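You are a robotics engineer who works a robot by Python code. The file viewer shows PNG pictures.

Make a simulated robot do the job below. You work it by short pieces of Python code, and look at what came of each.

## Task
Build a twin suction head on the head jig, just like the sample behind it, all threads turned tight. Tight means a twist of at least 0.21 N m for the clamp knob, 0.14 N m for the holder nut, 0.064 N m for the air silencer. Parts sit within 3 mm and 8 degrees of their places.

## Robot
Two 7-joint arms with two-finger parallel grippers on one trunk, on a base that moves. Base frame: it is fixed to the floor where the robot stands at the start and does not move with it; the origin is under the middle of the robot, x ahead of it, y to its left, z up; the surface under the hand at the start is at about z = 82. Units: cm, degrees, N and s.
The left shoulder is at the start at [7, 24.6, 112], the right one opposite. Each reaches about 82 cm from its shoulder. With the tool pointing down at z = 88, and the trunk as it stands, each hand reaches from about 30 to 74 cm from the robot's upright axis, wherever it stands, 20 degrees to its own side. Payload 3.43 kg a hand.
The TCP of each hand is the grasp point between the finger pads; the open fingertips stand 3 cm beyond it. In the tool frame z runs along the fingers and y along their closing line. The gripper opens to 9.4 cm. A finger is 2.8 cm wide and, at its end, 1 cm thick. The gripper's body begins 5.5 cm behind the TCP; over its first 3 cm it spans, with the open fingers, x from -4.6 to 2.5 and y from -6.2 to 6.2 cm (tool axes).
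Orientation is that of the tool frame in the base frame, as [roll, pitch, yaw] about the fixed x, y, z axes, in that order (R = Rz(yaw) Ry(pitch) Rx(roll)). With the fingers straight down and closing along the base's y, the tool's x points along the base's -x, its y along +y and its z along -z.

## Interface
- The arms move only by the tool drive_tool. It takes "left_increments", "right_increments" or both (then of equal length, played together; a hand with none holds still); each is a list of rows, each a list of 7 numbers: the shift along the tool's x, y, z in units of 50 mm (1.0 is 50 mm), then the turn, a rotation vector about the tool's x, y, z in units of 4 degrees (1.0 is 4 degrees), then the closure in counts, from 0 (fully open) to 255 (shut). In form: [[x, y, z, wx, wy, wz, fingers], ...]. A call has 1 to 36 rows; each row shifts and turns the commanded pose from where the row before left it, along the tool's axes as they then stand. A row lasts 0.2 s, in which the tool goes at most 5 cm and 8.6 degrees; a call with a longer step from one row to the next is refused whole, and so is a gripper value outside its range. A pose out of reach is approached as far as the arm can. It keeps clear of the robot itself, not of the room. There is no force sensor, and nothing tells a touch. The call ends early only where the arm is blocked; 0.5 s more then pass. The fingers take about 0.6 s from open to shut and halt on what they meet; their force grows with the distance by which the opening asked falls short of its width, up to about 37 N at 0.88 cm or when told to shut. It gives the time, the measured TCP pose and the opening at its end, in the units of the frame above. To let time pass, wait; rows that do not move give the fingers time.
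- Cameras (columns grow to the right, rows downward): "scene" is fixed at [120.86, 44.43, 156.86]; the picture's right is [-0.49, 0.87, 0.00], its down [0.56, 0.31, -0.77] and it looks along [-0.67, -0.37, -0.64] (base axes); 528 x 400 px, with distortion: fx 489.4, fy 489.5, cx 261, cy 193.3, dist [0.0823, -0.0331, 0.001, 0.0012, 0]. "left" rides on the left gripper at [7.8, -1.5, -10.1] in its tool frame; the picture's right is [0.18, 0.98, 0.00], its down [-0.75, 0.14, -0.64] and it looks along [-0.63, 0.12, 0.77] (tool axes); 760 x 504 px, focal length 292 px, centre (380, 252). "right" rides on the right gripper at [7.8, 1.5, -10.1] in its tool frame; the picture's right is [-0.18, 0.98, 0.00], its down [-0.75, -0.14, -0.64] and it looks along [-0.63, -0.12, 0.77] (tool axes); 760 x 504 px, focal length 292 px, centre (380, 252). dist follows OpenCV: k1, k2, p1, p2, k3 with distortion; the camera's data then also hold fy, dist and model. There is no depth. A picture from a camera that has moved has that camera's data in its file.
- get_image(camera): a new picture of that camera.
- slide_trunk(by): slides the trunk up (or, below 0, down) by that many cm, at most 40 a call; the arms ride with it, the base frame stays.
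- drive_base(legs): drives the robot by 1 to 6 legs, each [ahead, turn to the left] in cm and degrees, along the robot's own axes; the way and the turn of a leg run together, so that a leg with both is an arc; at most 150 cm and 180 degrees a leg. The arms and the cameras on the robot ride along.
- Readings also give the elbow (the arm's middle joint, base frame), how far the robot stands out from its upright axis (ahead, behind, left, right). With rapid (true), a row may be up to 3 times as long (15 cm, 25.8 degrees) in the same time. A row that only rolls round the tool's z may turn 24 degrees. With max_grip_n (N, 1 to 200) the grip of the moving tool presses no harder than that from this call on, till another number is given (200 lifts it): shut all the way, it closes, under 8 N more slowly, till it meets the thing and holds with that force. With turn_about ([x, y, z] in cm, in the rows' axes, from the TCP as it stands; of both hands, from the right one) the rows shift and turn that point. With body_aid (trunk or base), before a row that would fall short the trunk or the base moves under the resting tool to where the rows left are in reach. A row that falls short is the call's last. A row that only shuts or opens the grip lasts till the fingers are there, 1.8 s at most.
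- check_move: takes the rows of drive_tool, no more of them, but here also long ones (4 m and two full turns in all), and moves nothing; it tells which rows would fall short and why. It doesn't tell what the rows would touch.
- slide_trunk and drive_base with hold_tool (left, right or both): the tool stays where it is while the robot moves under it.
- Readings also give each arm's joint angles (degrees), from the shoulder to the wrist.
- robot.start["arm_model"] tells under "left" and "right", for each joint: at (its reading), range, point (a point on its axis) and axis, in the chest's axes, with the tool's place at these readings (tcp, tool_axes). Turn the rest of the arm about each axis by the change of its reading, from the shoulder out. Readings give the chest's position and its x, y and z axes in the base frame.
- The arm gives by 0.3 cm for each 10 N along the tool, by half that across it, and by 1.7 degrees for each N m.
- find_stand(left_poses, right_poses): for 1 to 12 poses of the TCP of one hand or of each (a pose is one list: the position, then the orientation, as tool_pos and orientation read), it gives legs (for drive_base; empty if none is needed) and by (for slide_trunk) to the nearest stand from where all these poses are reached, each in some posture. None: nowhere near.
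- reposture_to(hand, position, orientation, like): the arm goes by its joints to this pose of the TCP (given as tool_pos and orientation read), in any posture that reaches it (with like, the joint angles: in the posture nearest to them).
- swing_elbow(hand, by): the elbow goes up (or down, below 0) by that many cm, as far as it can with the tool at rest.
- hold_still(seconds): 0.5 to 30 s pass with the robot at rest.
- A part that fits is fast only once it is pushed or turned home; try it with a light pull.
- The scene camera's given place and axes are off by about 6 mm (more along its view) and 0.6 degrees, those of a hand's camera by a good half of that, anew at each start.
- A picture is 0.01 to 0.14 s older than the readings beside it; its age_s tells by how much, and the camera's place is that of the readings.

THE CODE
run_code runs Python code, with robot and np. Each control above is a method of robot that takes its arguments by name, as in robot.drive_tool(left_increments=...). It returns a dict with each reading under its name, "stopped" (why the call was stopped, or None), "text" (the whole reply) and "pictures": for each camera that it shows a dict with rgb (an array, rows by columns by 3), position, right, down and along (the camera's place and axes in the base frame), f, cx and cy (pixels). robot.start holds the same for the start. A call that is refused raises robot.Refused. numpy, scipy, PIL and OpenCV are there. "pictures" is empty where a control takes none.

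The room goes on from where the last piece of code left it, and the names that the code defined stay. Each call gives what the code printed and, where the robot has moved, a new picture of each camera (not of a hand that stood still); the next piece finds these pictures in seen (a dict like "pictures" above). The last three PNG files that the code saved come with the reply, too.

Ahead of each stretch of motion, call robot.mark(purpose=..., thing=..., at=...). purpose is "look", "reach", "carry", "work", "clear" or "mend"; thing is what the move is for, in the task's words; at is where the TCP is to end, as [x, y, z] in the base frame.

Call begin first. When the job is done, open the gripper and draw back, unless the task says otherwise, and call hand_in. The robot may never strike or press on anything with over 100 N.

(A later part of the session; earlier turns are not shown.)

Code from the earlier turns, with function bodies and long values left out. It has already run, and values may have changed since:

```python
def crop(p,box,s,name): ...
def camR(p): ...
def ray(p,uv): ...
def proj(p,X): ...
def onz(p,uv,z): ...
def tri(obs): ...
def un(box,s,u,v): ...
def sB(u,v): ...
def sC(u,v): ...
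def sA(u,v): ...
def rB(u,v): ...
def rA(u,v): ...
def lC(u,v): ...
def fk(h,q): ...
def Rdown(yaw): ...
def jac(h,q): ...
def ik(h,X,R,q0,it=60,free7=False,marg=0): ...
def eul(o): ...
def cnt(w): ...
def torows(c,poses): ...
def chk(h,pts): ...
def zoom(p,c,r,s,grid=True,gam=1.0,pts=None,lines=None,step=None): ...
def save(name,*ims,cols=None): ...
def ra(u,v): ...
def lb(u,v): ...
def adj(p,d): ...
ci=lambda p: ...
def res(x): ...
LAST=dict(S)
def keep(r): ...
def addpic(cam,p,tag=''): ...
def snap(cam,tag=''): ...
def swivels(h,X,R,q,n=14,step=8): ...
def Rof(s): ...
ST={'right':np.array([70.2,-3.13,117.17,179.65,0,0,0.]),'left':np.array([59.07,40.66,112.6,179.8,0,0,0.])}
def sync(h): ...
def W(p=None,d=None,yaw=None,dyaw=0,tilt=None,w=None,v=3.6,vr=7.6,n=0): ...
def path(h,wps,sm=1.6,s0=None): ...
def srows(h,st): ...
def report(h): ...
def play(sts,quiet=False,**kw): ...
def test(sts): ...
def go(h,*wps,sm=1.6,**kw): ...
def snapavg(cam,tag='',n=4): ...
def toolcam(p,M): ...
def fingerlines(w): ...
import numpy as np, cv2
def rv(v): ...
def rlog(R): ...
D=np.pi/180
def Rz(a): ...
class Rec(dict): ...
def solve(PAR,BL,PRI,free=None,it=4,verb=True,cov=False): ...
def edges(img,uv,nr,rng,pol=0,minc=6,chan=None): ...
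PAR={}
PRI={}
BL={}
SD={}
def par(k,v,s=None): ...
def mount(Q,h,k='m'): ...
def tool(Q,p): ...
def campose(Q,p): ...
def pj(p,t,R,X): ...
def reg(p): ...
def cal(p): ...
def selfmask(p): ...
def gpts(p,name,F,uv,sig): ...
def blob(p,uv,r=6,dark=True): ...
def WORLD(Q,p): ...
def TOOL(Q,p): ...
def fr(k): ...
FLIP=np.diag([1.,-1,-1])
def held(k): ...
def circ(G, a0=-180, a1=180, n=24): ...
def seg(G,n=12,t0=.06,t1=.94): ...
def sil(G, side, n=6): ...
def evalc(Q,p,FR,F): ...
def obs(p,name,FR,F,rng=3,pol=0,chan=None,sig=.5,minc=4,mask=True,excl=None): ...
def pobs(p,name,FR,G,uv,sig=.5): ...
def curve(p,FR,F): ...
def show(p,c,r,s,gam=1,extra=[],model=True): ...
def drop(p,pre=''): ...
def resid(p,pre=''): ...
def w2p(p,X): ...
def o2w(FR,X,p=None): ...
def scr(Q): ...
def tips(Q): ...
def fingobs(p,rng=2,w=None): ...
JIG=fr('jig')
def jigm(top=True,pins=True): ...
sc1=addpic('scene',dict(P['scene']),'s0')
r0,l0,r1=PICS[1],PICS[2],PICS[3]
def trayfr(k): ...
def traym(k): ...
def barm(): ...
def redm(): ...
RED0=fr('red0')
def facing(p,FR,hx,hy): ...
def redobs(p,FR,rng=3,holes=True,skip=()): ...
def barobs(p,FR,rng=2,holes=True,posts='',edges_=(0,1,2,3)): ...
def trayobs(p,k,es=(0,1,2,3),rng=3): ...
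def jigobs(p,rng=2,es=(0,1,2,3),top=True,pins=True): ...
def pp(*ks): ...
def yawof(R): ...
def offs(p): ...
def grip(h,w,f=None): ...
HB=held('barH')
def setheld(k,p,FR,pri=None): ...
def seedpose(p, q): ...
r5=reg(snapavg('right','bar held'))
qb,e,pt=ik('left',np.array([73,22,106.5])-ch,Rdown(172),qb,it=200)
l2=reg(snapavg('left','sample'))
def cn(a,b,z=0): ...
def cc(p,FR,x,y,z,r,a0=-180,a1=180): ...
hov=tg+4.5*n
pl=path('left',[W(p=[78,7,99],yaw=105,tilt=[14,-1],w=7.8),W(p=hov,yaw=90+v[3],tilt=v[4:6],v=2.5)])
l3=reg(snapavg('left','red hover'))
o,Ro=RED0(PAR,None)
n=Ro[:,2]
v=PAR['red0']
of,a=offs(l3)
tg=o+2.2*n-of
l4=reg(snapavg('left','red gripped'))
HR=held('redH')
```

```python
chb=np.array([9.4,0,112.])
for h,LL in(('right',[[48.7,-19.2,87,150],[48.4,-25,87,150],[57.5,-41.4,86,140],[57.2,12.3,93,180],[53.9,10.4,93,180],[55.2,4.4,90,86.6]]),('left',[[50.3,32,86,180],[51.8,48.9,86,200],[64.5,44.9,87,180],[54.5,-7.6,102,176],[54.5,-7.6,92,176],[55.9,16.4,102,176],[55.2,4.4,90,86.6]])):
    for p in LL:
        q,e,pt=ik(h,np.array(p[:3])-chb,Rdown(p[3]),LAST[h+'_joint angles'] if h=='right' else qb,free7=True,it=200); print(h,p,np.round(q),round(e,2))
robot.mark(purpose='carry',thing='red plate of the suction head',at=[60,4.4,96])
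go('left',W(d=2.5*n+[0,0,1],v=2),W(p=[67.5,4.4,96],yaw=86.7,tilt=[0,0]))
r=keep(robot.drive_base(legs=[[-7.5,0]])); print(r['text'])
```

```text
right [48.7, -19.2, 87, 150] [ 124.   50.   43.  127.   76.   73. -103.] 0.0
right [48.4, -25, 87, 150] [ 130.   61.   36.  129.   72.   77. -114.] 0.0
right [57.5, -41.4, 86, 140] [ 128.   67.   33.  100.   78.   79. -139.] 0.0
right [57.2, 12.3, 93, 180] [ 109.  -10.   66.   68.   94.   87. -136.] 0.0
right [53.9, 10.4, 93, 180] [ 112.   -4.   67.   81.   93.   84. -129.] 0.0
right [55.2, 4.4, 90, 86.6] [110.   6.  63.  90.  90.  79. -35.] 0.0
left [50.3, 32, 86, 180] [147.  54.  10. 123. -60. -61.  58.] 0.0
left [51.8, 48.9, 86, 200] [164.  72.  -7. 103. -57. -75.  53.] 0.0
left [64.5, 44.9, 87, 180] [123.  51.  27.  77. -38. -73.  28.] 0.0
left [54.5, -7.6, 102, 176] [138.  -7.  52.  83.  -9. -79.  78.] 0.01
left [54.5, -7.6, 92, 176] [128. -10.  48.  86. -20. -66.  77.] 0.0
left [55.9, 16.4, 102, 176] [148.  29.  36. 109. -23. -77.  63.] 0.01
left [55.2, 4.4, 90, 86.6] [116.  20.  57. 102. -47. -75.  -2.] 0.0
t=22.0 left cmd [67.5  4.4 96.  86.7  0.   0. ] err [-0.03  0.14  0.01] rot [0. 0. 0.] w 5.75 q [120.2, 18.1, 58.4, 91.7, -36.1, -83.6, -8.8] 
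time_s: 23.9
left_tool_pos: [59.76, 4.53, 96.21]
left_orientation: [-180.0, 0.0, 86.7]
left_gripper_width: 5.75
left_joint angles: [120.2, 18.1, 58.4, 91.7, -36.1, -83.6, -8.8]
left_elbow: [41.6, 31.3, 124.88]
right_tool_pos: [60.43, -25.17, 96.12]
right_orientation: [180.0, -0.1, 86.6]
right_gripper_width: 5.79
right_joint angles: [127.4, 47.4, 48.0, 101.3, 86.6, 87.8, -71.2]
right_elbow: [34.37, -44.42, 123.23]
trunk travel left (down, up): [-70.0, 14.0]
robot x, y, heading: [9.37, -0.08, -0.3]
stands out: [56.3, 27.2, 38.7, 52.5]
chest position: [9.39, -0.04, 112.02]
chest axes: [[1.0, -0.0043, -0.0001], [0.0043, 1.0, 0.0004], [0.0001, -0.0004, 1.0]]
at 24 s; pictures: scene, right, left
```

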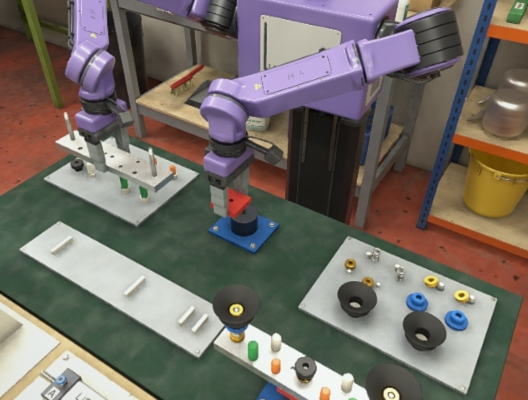

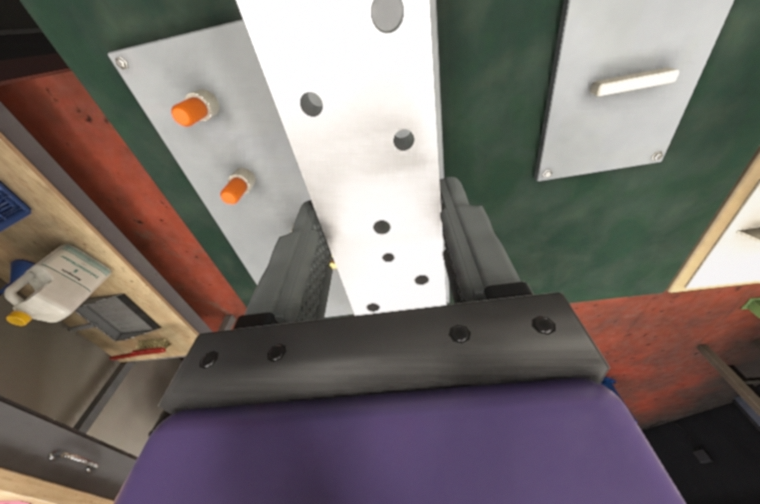

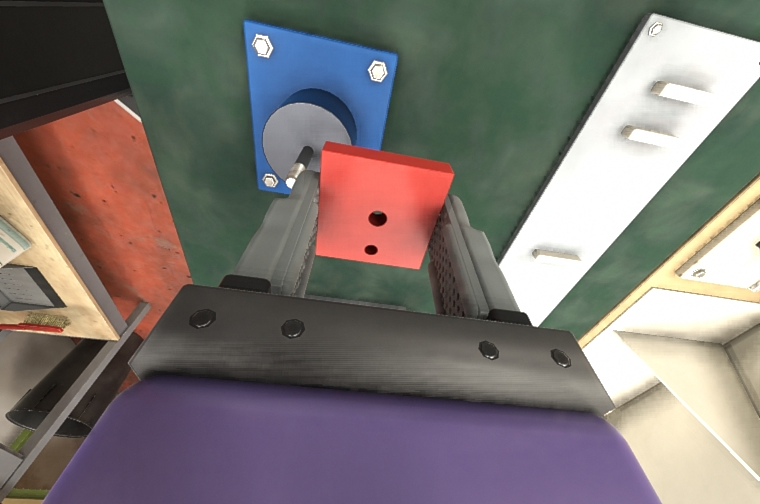

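```python
ST['left'][:4]+=[-7.66,0.06,0.03,0.03]; ST['right'][:4]+=[-7.48,-0.08,0,-0.2]; ST['right'][4]+=0.1
for h in ST: sync(h); par('c'+h,np.zeros(6),[.3,.3,.3,.3,.3,.3])
C0=np.array([55,0,92.])
def c2t(Q,h,p,R):
    c=Q['c'+h]; Rc=rv(c[3:]*D); return C0+c[:3]+Rc@(p-C0),Rc@R
def addcmd(p,s=.08,sr=.13):
    def f(Q):
        t,R=tool(Q,p); t2,R2=c2t(Q,p['cam'],p['cp'],p['cR']); return np.r_[(t-t2)/s,rlog(R@R2.T)/D/sr]
    BL[(p['id'],'cmd')]=(f,2)
def shot(h,tag,cmd=True,n=4):
    p=reg(snapavg(h,tag,n))
    if h!='scene':
        if cmd: addcmd(p)
        solve(PAR,{k:v for k,v in BL.items() if k[0]==p['id']},PRI,free=lambda k:k=='p%d'%p['id'],verb=False)
    return p
def exhull(p,pts,m=3):
    e=p.setdefault('excl',np.zeros(p['rgb'].shape[:2],np.uint8)); z=np.zeros_like(e)
    cv2.fillConvexPoly(z,cv2.convexHull(np.round(w2p(p,pts)).astype(np.int32)),1); p['excl']=e|cv2.dilate(z,np.ones((2*m+1,2*m+1),np.uint8))
def boxpts(p,FR,hx,hy,z0,z1): return [o2w(FR,[a*hx,b*hy,z],p) for a in(1,-1) for b in(1,-1) for z in(z0,z1)]
l5=shot('left','jig approach')
redobs(l5,HR,2); exhull(l5,boxpts(l5,HR,2.9,2.9,0,-1.1))
for rg in(4,2):
    jigobs(l5,rg); drop(l5,'dow'); trayobs(l5,'trayB',(1,2),rg)
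    SD.update(solve(PAR,BL,PRI))
pp('redH','jig','jigG','stud','mleft','cleft'); print(offs(l5)); resid(l5)
save('a.png',show(l5,(330,140),(130,130),5,model=False))
```

```text
solve n 245 res 2882 rms 0.381 last step 0.0004
solve n 245 res 2882 rms 0.381 last step 0.0006
redH [ -0.09    0.007   2.054 -89.872  -0.021   0.244] +- [0.032 0.008 0.064 0.155 0.343 0.275]
jig [55.131  4.385 86.778 -3.385] +- [0.026 0.027 0.065 0.088]
jigG [ 4.984  6.003 -4.038  2.969] +- [0.008 0.008 0.019 0.006]
stud [0.377 4.686 1.997 0.27  2.551] +- [0.01  0.081 0.039 0.025 0.09 ]
mleft [-0.096  0.171  0.161  0.207  0.038 -0.002] +- [0.03  0.014 0.055 0.042 0.06  0.045]
cleft [ 0.017  0.045  0.101 -0.048  0.007 -0.031] +- [0.082 0.084 0.084 0.134 0.129 0.127]
(array([0.021, 0.048, 0.104]), array([-0.058,  0.01 , -0.037]))
15 jig approach {'camread': (0.3, 0.4, 6), 'cmd': (0.0, 0.1, 6), 'redT0': (-0.1, 0.4, 2), 'redT1': (0.5, 0.3, 14), 'redB1': (-0.1, 0.2, 14), 'redT2': (-0.5, 0.2, 3), 'redT3': (-0.3, 0.1, 14), 'redhC': (-0.0, 0.2, 16), 'redhD': (-0.1, 0.2, 16), 'jigE0': (0.1, 0.3, 13), 'jigE1': (-0.1, 0.5, 14), 'jigE2': (-0.3, 0.3, 7), 'jigC': (0.2, 0.3, 24), 'stud1': (-0.2, 0.5, 10), 'stud-1': (0.7, 0.1, 4), 'trayB1': (-0.0, 0.1, 19), 'trayB2': (0.0, 0.1, 14)}
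at 24 s; pictures: a.png
```

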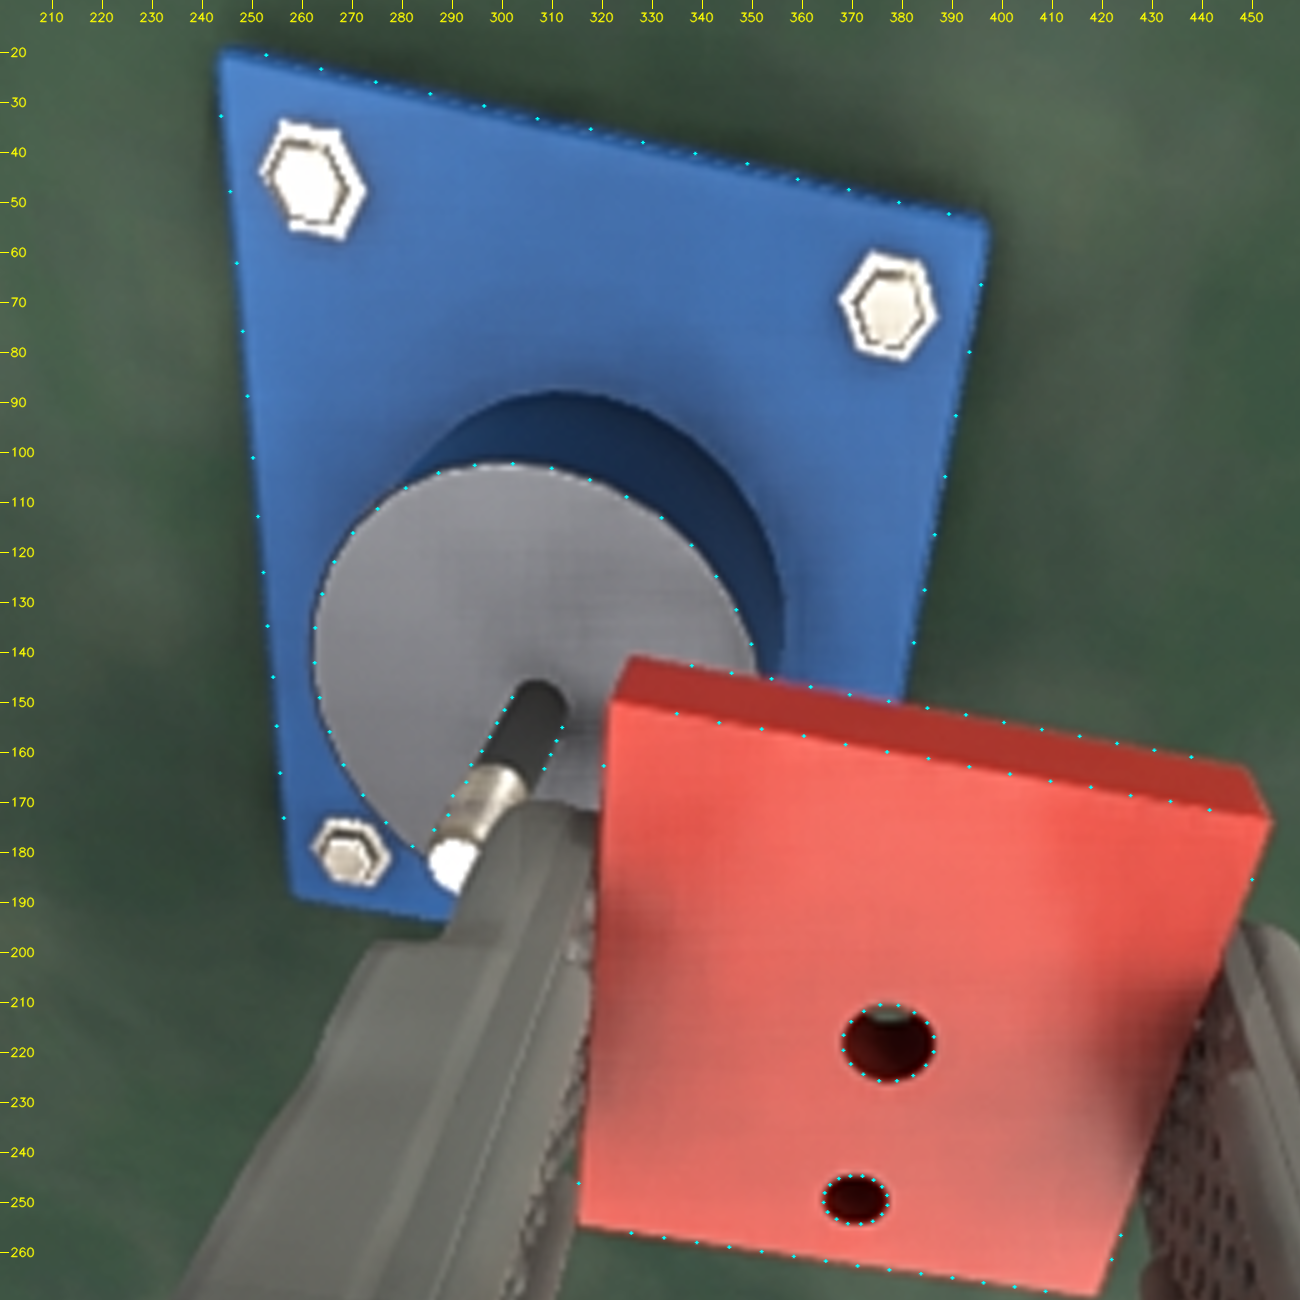

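```python
def tostate(t,R,yaw0):
    z=-R[:,2]; ax=np.cross([0,0,1],z); s=np.linalg.norm(ax); tl=ax*(np.arcsin(s)/s if s>1e-9 else 1)
    y=yawof(rv(-tl)@R); y=yaw0+(y-yaw0+180)%360-180
    return np.r_[t,y,tl[:2]/D]
def aimheld(p,k,X,yaw,level=True,use=None):
    # command state that puts held object k's origin at X, upright, at this yaw
    h=p['cam']; v=PAR[k]; Ro=FLIP@Rz(v[3])
    if level and len(v)>4: Ro=rv(np.r_[v[4:6],0]*D)@Ro
    R=Rz(yaw)@Ro.T; t=np.array(X)-R@v[:3]; o,a=use or offs(p)
    return tostate(t-o,rv(-a*D)@R,ST[h][3])
def WS(s,dz=0,**k): return W(p=s[:3]+[0,0,dz],yaw=s[3],tilt=s[4:6],**k)
J=PAR['jig']; s=aimheld(l5,'redH',[J[0],J[1],J[2]+4.69+0.5+1.09],J[3],level=False); print(s)
robot.mark(purpose='carry',thing='red plate of the suction head',at=[J[0],J[1],J[2]+3.14])
go('left',WS(s,0.9,v=2.5),WS(s,v=0.9),sm=1.2)
l6=shot('left','red over stud'); redobs(l6,HR,2); exhull(l6,boxpts(l6,HR,2.9,2.9,0,-1.1))
for rg in(4,2):
    jigobs(l6,rg,pins=False); trayobs(l6,'trayB',(1,2),rg)
    SD.update(solve(PAR,BL,PRI))
def rel(p,FR,FR2,X=(0,0,0)):
    o,R=FR(PAR,p); o2,R2=FR2(PAR,p); return R2.T@(o+R@np.array(X,float)-o2),rlog(R2.T@R)/D
pp('redH','jig','cleft'); print(offs(l6)); resid(l6); print(rel(l6,HR,JIG,(0,0,-1.09)))
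save('a.png',show(l6,(380,150),(130,130),5,model=False))
```

```text
[55.108  4.427 95.007 86.525  0.058 -0.01 ]
t=25.4 left cmd [55.108  4.427 95.007 86.525  0.058 -0.01 ] err [ 0.012 -0.007  0.013] rot [-0.06  0.01  0.18] w 5.75 q [123.9, 20.4, 56.7, 103.2, -39.0, -78.1, -3.9] 
solve n 251 res 3029 rms 0.383 last step 0.0009
solve n 251 res 3029 rms 0.383 last step 0.0002
redH [ -0.088   0.007   2.045 -89.858  -0.097   0.261] +- [0.031 0.008 0.062 0.135 0.289 0.25 ]
jig [55.117  4.384 86.775 -3.387] +- [0.025 0.026 0.063 0.079]
cleft [ 0.047  0.038  0.064 -0.07   0.021  0.066] +- [0.062 0.062 0.064 0.102 0.099 0.103]
(array([0.082, 0.049, 0.024]), array([-0.097,  0.054,  0.185]))
16 red over stud {'camread': (-0.1, 0.6, 6), 'cmd': (0.2, 0.4, 6), 'redT1': (0.4, 0.2, 14), 'redB1': (-0.0, 0.2, 14), 'redT2': (-0.3, 0.2, 3), 'redT3': (-0.2, 0.2, 14), 'redhC': (0.0, 0.6, 16), 'redhD': (-0.1, 0.1, 16), 'jigE0': (0.1, 0.7, 10), 'jigE1': (-0.0, 1.0, 14), 'jigE2': (0.2, 0.2, 7), 'jigC': (0.2, 0.5, 14), 'trayB1': (0.1, 0.1, 3), 'trayB2': (-0.1, 0.1, 10)}
(array([0.075, 0.011, 5.122]), array([ 0.22 , -0.056,  0.239]))
at 25 s; pictures: scene, left, a.png
```

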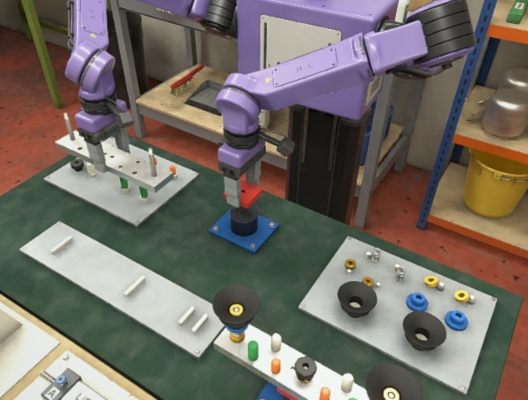

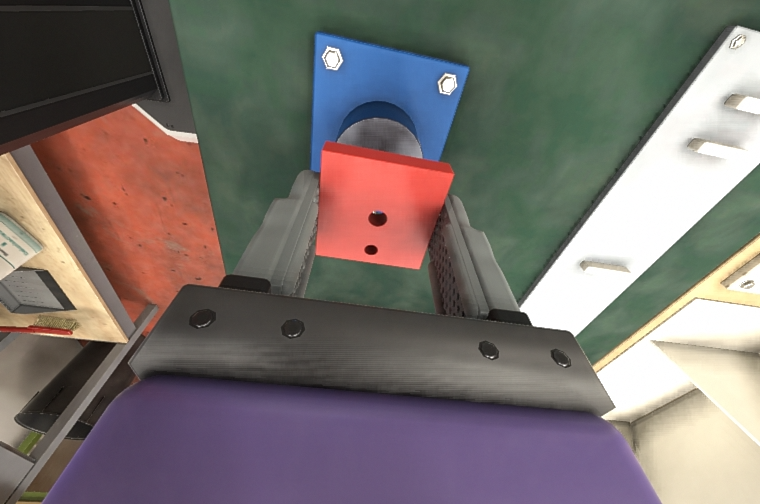

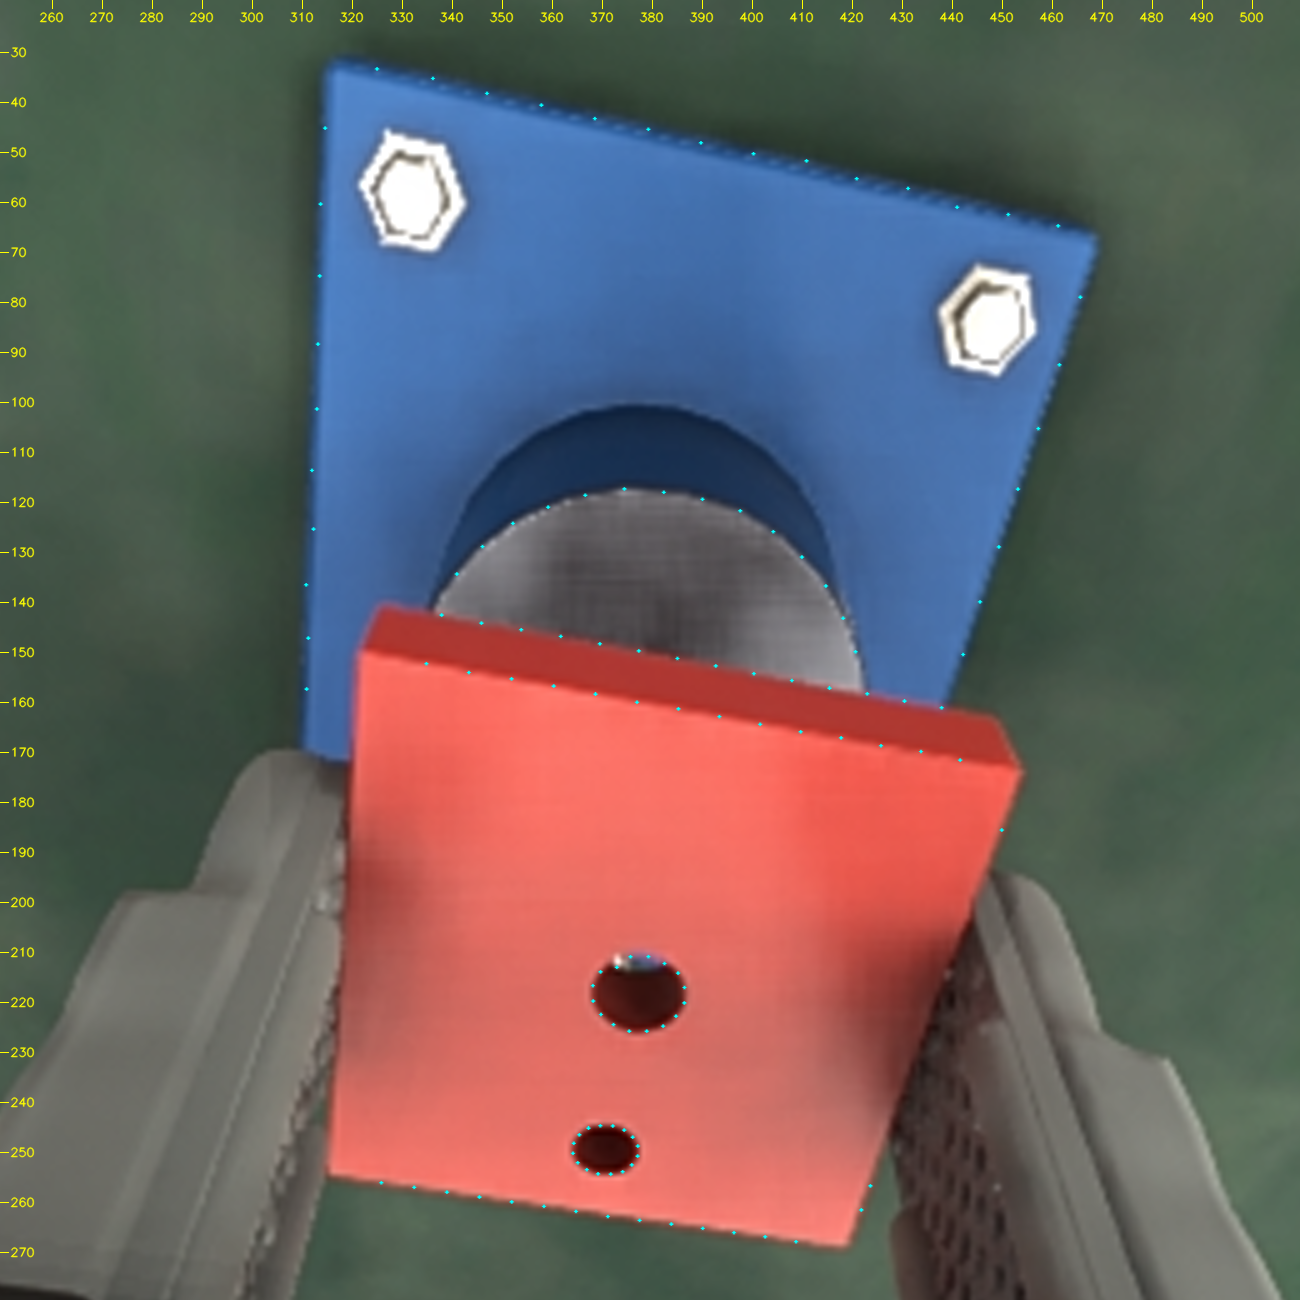

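```python
J=PAR['jig']; s=aimheld(l6,'redH',[J[0],J[1],J[2]+3.9+1.09],J[3],level=False); print(s)
go('left',WS(s,0.95,v=.5,n=1),WS(s,v=0.5),sm=1)
l7=shot('left','red on stud'); par('redH2',PAR['redH']); HR2=held('redH2'); redobs(l7,HR2,2); drop(l7,'redhC'); exhull(l7,boxpts(l7,HR,2.9,2.9,0,-1.1))
for rg in(4,2):
    jigobs(l7,rg,pins=False); trayobs(l7,'trayB',(1,2),rg)
    SD.update(solve(PAR,BL,PRI))
pp('redH','redH2'); print(offs(l7)); print(rel(l7,HR,JIG,(0,0,-1.09)))
save('a.png',show(l7,(380,180),(100,100),6,model=False))
```

```text
[55.033  4.424 93.786 86.286  0.097 -0.054]
t=26.5 left cmd [55.033  4.424 93.786 86.286  0.097 -0.054] err [-0.073 -0.004  0.114] rot [-0.1   0.05  0.01] w 5.75 q [122.2, 20.6, 56.9, 103.5, -41.1, -77.4, -3.7] 
solve n 263 res 3155 rms 0.382 last step 0.001
solve n 263 res 3154 rms 0.382 last step 0.0006
redH [ -0.086   0.007   2.041 -89.855  -0.102   0.238] +- [0.031 0.008 0.061 0.135 0.289 0.246]
redH2 [ -0.063  -0.003   1.99  -89.768  -0.363   0.557] +- [0.035 0.018 0.07  0.306 0.618 0.38 ]
(array([0.022, 0.085, 0.047]), array([-0.08 ,  0.083, -0.052]))
(array([-0.056,  0.046,  3.919]), array([ 0.252, -0.073, -0.254]))
at 27 s; pictures: scene, left, a.png
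```

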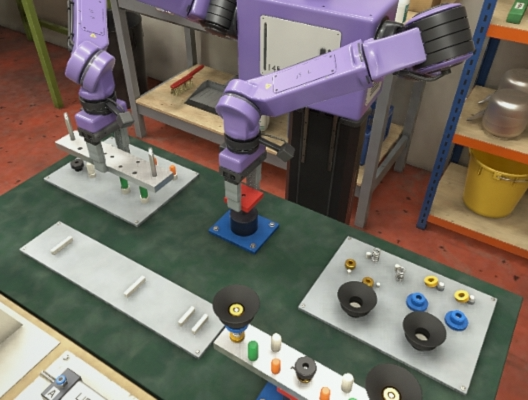

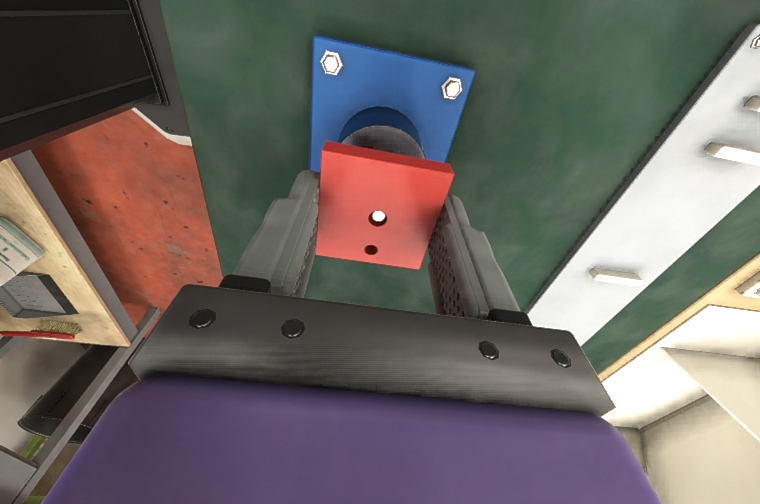

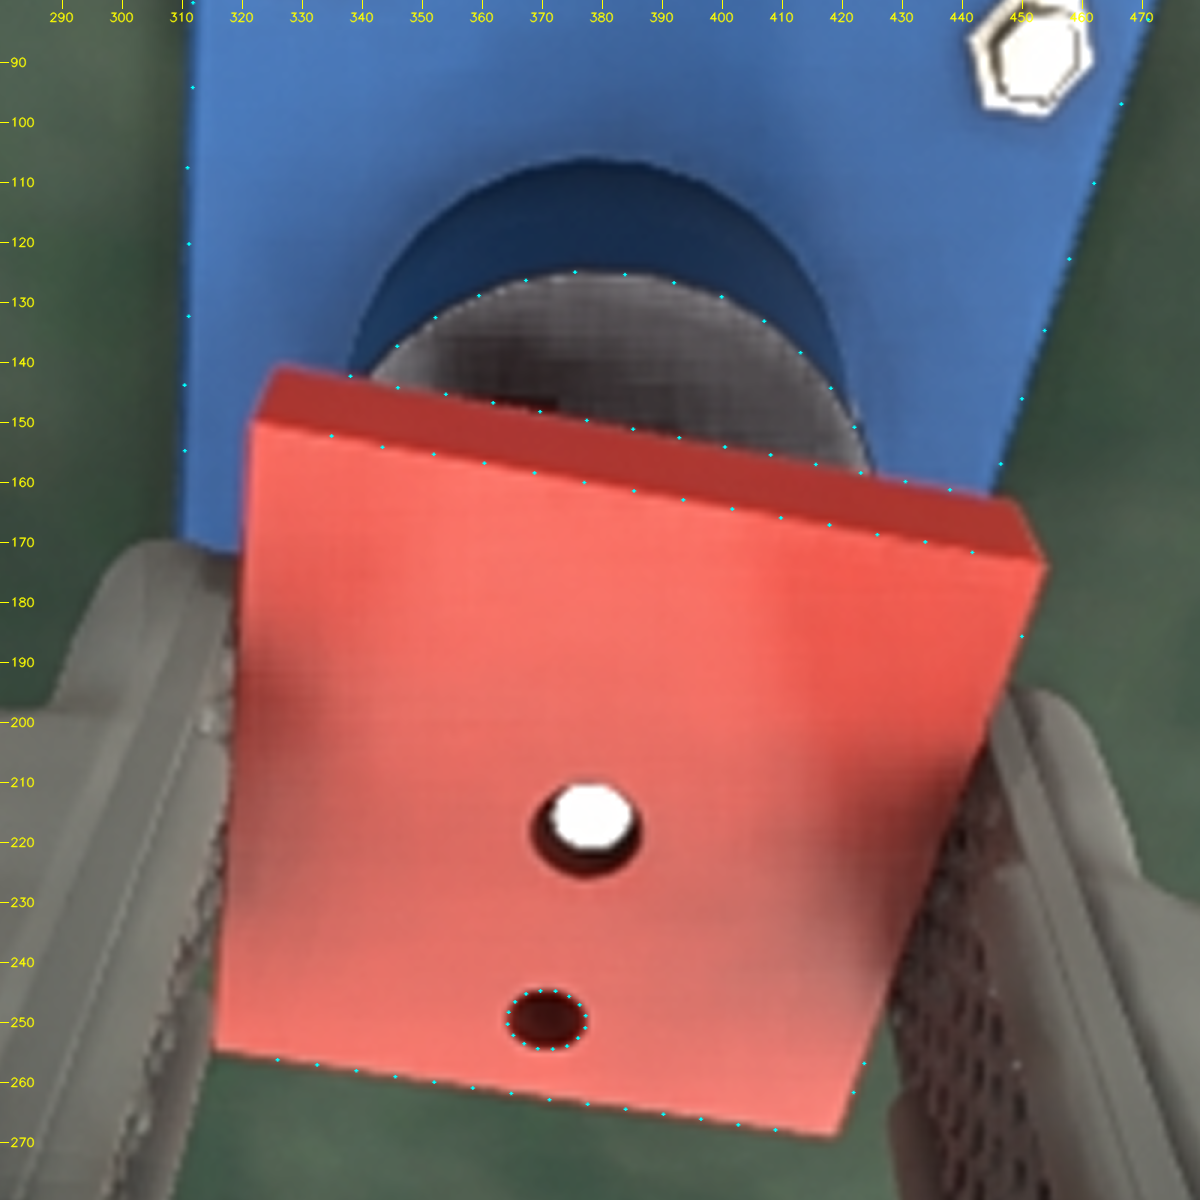

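```python
l7b=snapavg('left','settle check'); print(np.abs(l7b['rgb'].astype(int)-l7['rgb']).mean(), cv2.phaseCorrelate(l7['rgb'][20:140,300:480,2].astype(np.float32),l7b['rgb'][20:140,300:480,2].astype(np.float32)))
def moff(h,s=None):
    s=ST[h] if s is None else s; t,R=c2t(PAR,h,s[:3],Rof(s)); return t-s[:3],PAR['c'+h][3:].copy()
J=PAR['jig']; s=aimheld(l7,'redH',[J[0],J[1],J[2]+1.09-0.03],J[3],level=False,use=moff('left')); print(s)
go('left',WS(s,1.9,v=.7),WS(s,0.4,v=1.0),WS(s,v=0.4),sm=1)
l8=shot('left','red seated',cmd=False); redobs(l8,HR2,2); drop(l8,'redh'); exhull(l8,boxpts(l8,HR,2.9,2.9,0,-1.1))
for rg in(4,2):
    jigobs(l8,rg,pins=False,top=False); trayobs(l8,'trayB',(1,2),rg)
    SD.update(solve(PAR,BL,PRI))
pp('redH','redH2'); print(offs(l8)); print(rel(l8,HR,JIG,(0,0,-1.09)))
save('a.png',show(l8,(380,180),(120,130),5,model=False))
```

```text
2.2685089459760515 ((0.006094299175970264, 0.003621041111323109), 0.9993330030971104)
[55.078  4.416 89.83  86.466  0.076 -0.034]
t=28.2 left cmd [55.078  4.416 89.83  86.466  0.076 -0.034] err [0.162 0.134 0.21 ] rot [ 0.03  0.13 -0.17] w 5.75 q [118.8, 18.9, 54.4, 102.9, -45.8, -72.6, -4.2] 
solve n 269 res 3237 rms 0.381 last step 0.0005
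solve n 269 res 3237 rms 0.381 last step 0.0001
redH [ -0.086   0.007   2.042 -89.852  -0.108   0.204] +- [0.03  0.008 0.061 0.134 0.289 0.244]
redH2 [ -0.062  -0.006   1.99  -89.743  -0.41    0.529] +- [0.033 0.015 0.065 0.222 0.445 0.316]
(array([0.097, 0.033, 0.248]), array([ 0.063,  0.079, -0.17 ]))
(array([ 0.067, -0.002,  0.162]), array([ 0.339, -0.056, -0.191]))
at 28 s; pictures: scene, left, a.png
```

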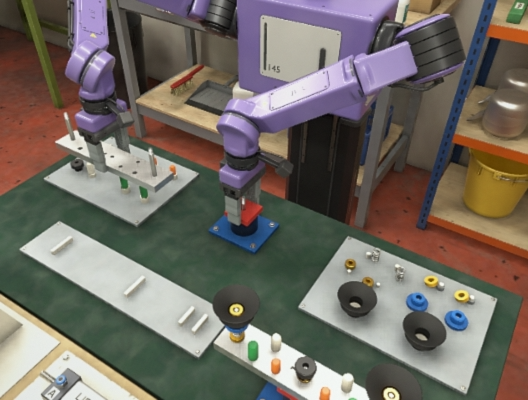

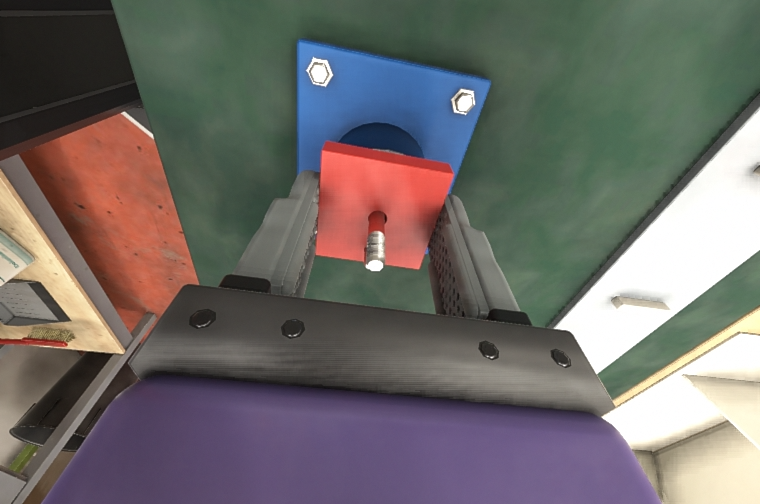

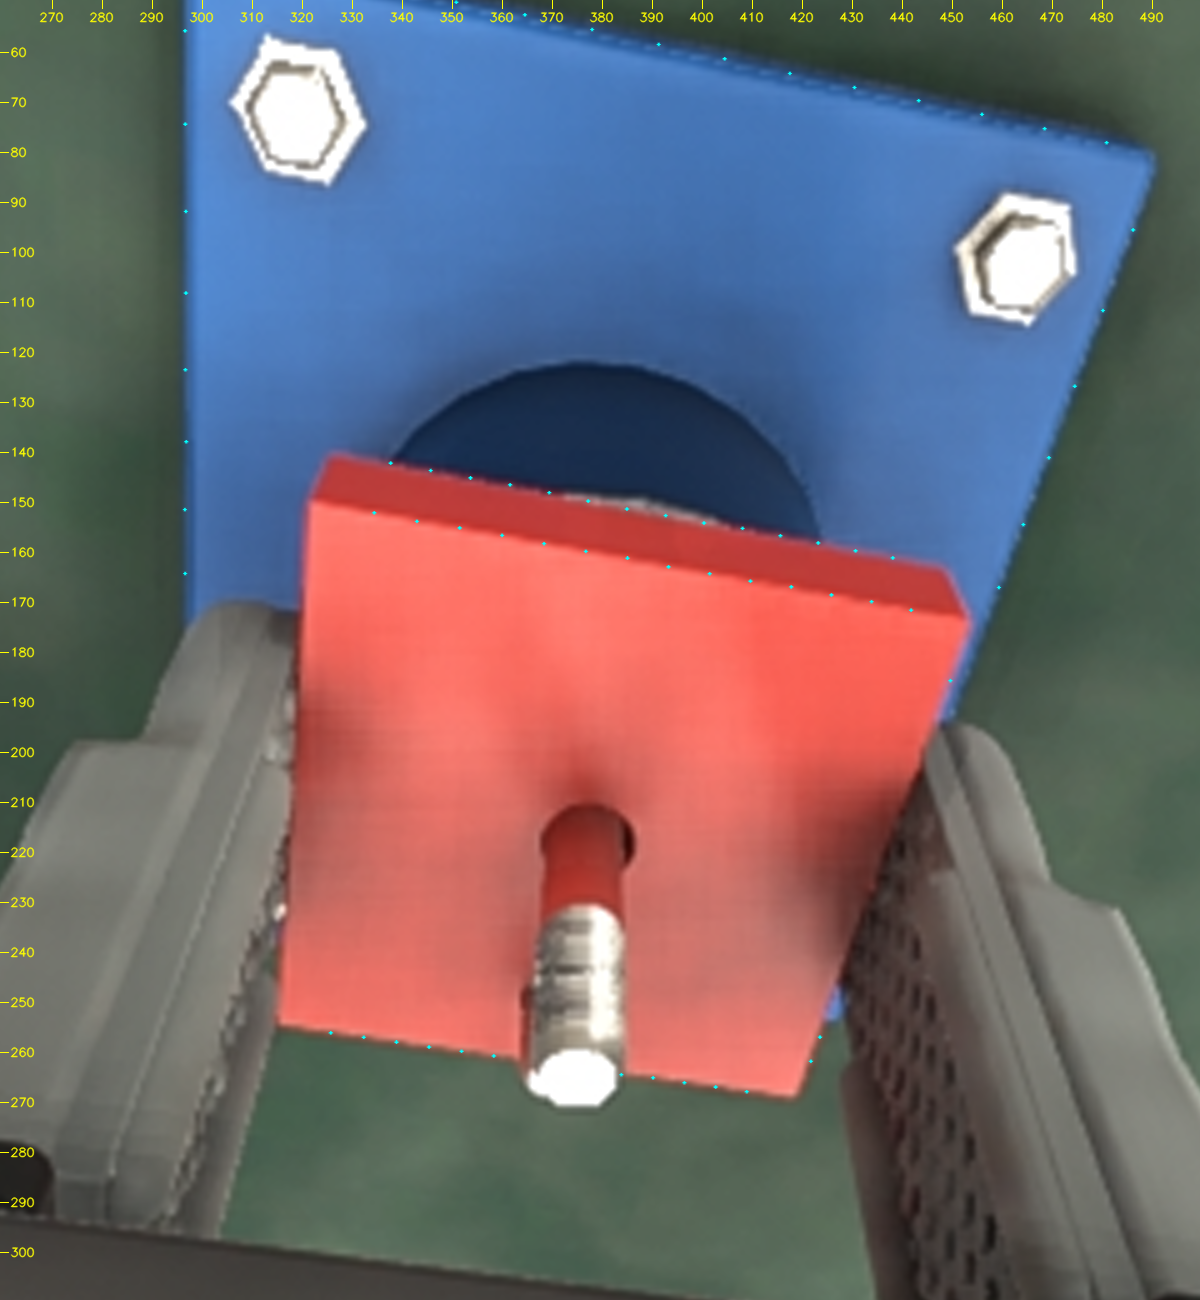

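```python
robot.mark(purpose='clear',thing='red plate of the suction head',at=[53,32,102])
grip('left',7.0)
J=PAR['jig']
Z=np.zeros(3); s=aimheld(r5,'barH',[J[0],J[1],J[2]+4.69+0.55+1.6],J[3],level=False,use=(Z,Z)); print(s)
pl=path('left',[W(d=[0,0,6.5],v=2.8),W(p=[53,32,102],yaw=160,w=4.2)])
pr=path('right',[W(n=4),WS(s,1.2,v=3.2),WS(s,v=0.9)])
print(len(pl),len(pr),test({'left':pl,'right':pr}))
```

```text
t=28.7 left cmd [55.078  4.416 89.83  86.466  0.076 -0.034] err [ 0.122  0.104 -0.04 ] rot [ 0.13  0.12 -0.27] w 7.07 q [118.6, 18.8, 54.2, 102.9, -46.1, -72.4, -4.2] 
[55.142  4.41  95.294 86.753  0.    -0.   ]
14 17 every row is in reach
at 29 s; pictures: scene, left
```

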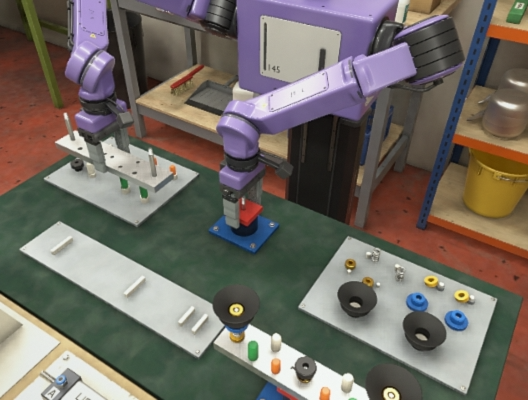

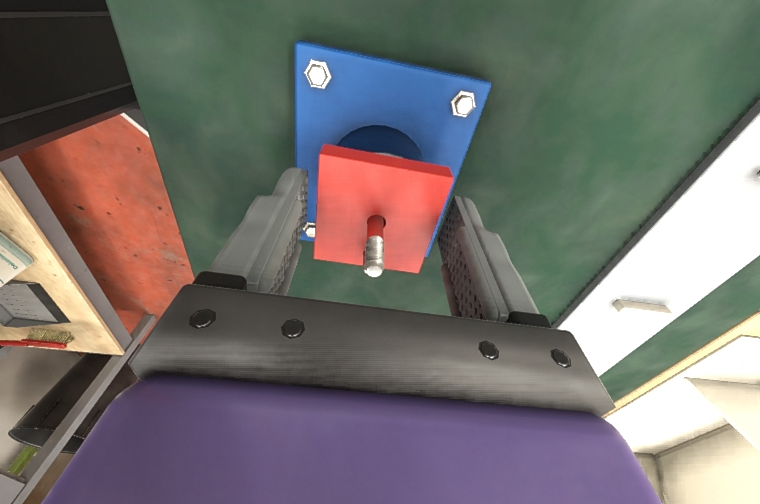

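```python
l9=shot('left','red released')
robot.mark(purpose='carry',thing='bar of the suction head',at=[J[0],J[1],J[2]+1.2+1.6+1.68])
play({'left':pl,'right':pr})
r6=shot('right','bar over stud'); l10=shot('left','side view')
par('red1',[J[0],J[1],J[2]+1.2,J[3]]); RED1=fr('red1')
redobs(l9,RED1,3,holes=False); exhull(l9,boxpts(l9,RED1,2.9,2.9,0,-1.2)); jigobs(l9,3,pins=False,top=False); trayobs(l9,'trayB',(2,),3)
barobs(r6,HB,2,edges_=(0,2),holes=['hC','hD','hSL','hOL','hOR'])
SD.update(solve(PAR,BL,PRI)); pp('red1','redG','jig')
save('a.png',zoom(l10,(100,220),(100,130),5,lines=[curve(l10,JIG,F) for F in jigm().values()]+[curve(l10,HB if 0 else (lambda Q,p:HB(Q,r6)),F) for F in barm().values()]))
```

```text
t=32.4 left cmd [ 53.     32.    102.    160.      0.076  -0.034] err [0.19 0.02 0.1 ] rot [-0.43 -0.05 -0.1 ] w 4.24 q [160.6, 59.7, 24.1, 115.8, -34.6, -95.0, 43.4] 
t=32.4 right cmd [55.142  4.41  95.294 86.753  0.    -0.   ] err [ 0.158 -0.     0.136] rot [ 0.11  0.09 -0.15] w 5.79 q [116.2, 6.8, 66.1, 89.5, 92.9, 85.0, -38.9] 
solve n 297 res 3463 rms 0.383 last step 0.0067
red1 [55.161  4.371 88.03  -3.69 ] +- [0.024 0.031 0.068 0.158]
redG [2.898 2.913 1.128 0.445 0.342] +- [0.006 0.007 0.014 0.004 0.004]
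jig [55.109  4.378 86.793 -3.362] +- [0.021 0.025 0.06  0.065]
at 32 s; pictures: scene, right, left, a.png
```

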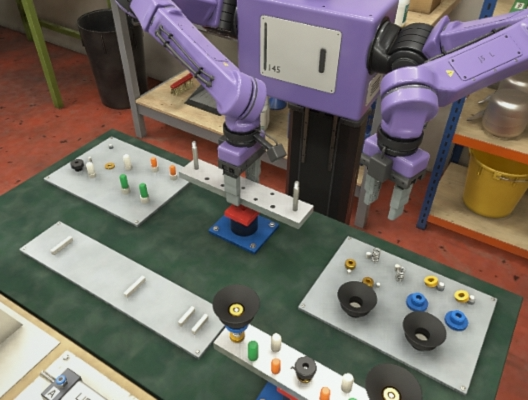

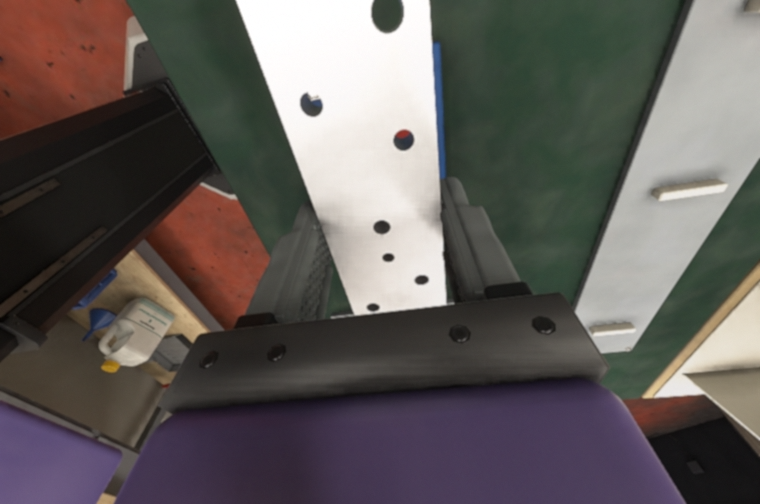

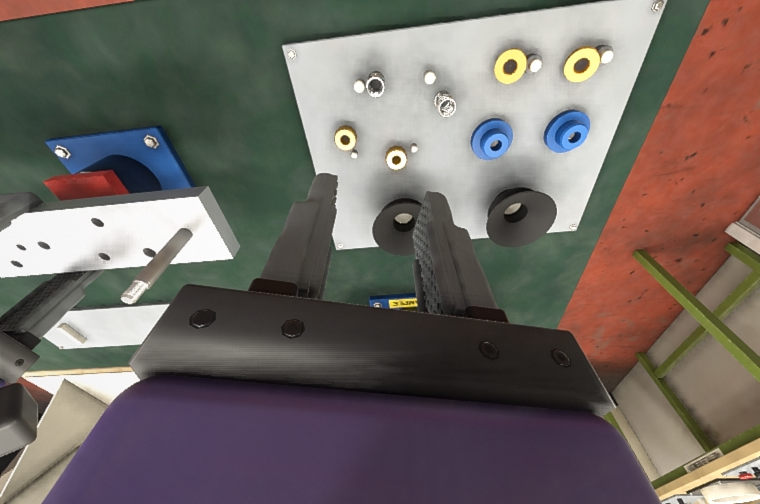

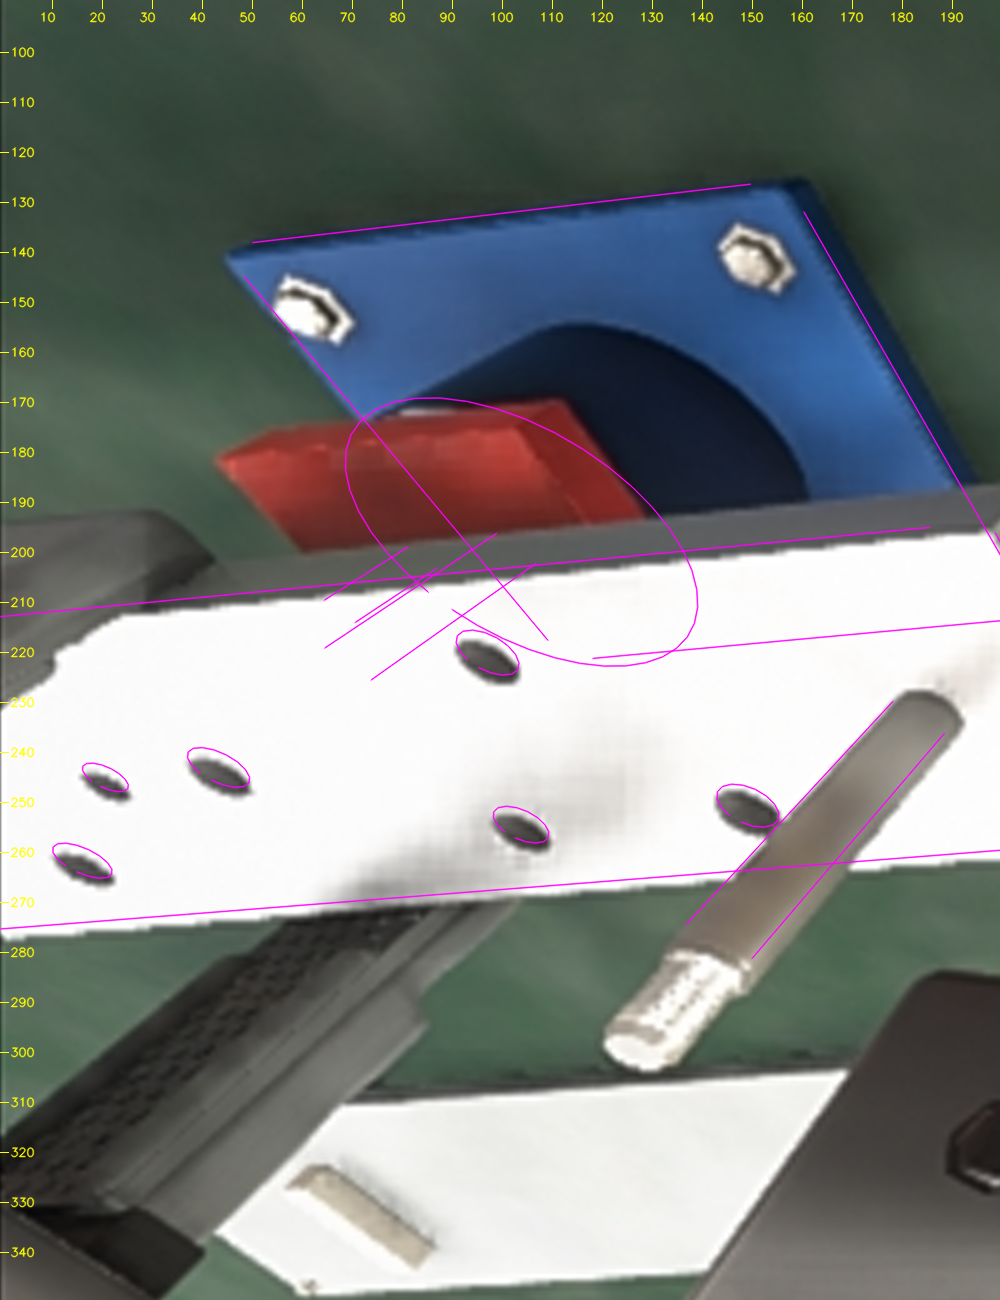

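```python
HB6=lambda Q,p:HB(Q,r6)
PAR['barG'][5]=0.47
exhull(l10,boxpts(l10,HB6,2.95,14.5,0,-1.6),4); exhull(l10,boxpts(l10,RED1,2.9,2.9,0,-1.2),4)
exb=l10.pop('excl')
exhull(r6,boxpts(r6,HB,2.95,14.5,0,-1.6)[::1] if 0 else [o2w(HB,[a*2.95,b,0],r6) for a in(1,-1) for b in(-14,9)],1)
for rg in(4,2,2):
    trayobs(l10,'trayL',rng=rg)
    if rg==2:
        l10['excl']=exb; jigobs(l10,2,pins=False,top=False,es=(0,1,3)); l10.pop('excl')
        barobs(l10,HB6,2,posts='L',edges_=(0,1,2),holes=['hC','hD','hSL','hOL','hOR'])
    jigobs(r6,rg,pins=False,top=False,es=(2,)); trayobs(r6,'trayB',(2,3),rg); obs(r6,'trayB0',trayfr('trayB'),traym('trayB')['trayB0'],rg,pol=-1,minc=15,sig=.7)
    SD.update(solve(PAR,BL,PRI))
pp('barH','barG','jig','cright','cleft'); print(offs(r6),offs(l10)); print(rel(r6,HB,JIG,(0,0,-1.6))); resid(r6); resid(l10)
save('a.png',show(l10,(130,220),(130,110),5,model=False)); save('b.png',show(r6,(590,180),(170,180),3,model=False))
```

```text
solve n 297 res 3557 rms 0.38 last step 0.0003
solve n 297 res 3703 rms 0.386 last step 0.0012
solve n 297 res 3704 rms 0.38 last step 0.0007
barH [ -0.013  -0.026   1.633 -90.118  -0.154  -0.063] +- [0.027 0.007 0.054 0.055 0.185 0.095]
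barG [ 2.927 14.547  1.632 12.016  6.726  0.479] +- [0.005 0.021 0.09  0.022 0.167 0.011]
jig [55.119  4.377 86.808 -3.362] +- [0.02  0.024 0.058 0.062]
cright [ 0.126  0.087  0.191  0.072  0.048 -0.074] +- [0.082 0.085 0.083 0.134 0.13  0.131]
cleft [ 0.056  0.049  0.043 -0.082  0.03  -0.073] +- [0.043 0.042 0.044 0.066 0.067 0.068]
(array([0.143, 0.089, 0.21 ]), array([ 0.084,  0.056, -0.086])) (array([ 0.093,  0.059, -0.015]), array([-0.229, -0.045, -0.173]))
(array([0.133, 0.122, 5.464]), array([ 0.018, -0.093, -0.09 ]))
21 bar over stud {'camread': (-0.0, 0.1, 6), 'cmd': (0.1, 0.1, 6), 'barE0': (-0.4, 0.1, 11), 'barE2': (-0.0, 0.3, 8), 'barhC': (0.1, 0.2, 16), 'barhD': (0.0, 0.2, 16), 'barhSL': (-0.1, 1.1, 15), 'barhOL': (-0.4, 0.2, 16), 'barhOR': (0.7, 0.2, 16), 'jigE2': (-0.2, 0.2, 11), 'trayB2': (-0.0, 0.0, 9), 'trayB0': (-0.2, 0.2, 12)}
22 side view {'camread': (0.2, 0.6, 6), 'cmd': (-0.4, 0.4, 6), 'trayL0': (-0.1, 0.3, 19), 'trayL1': (0.0, 0.1, 24), 'trayL2': (-0.2, 0.2, 7), 'trayL3': (-0.1, 0.1, 13), 'jigE0': (-0.1, 0.8, 14), 'jigE1': (0.1, 0.2, 8), 'jigE3': (-0.3, 0.8, 4), 'barE0': (0.1, 0.3, 15), 'barE1': (-0.1, 0.2, 8), 'barE2': (-0.1, 0.4, 13), 'barhC': (0.3, 0.2, 16), 'barhD': (0.2, 0.2, 16), 'barhSL': (0.2, 0.2, 16), 'barhOL': (-0.1, 0.2, 7), 'barhOR': (0.5, 0.2, 16), 'barPL1': (0.1, 0.9, 7), 'barPL-1': (-0.0, 0.2, 6)}
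at 32 s; pictures: a.png, b.png
```

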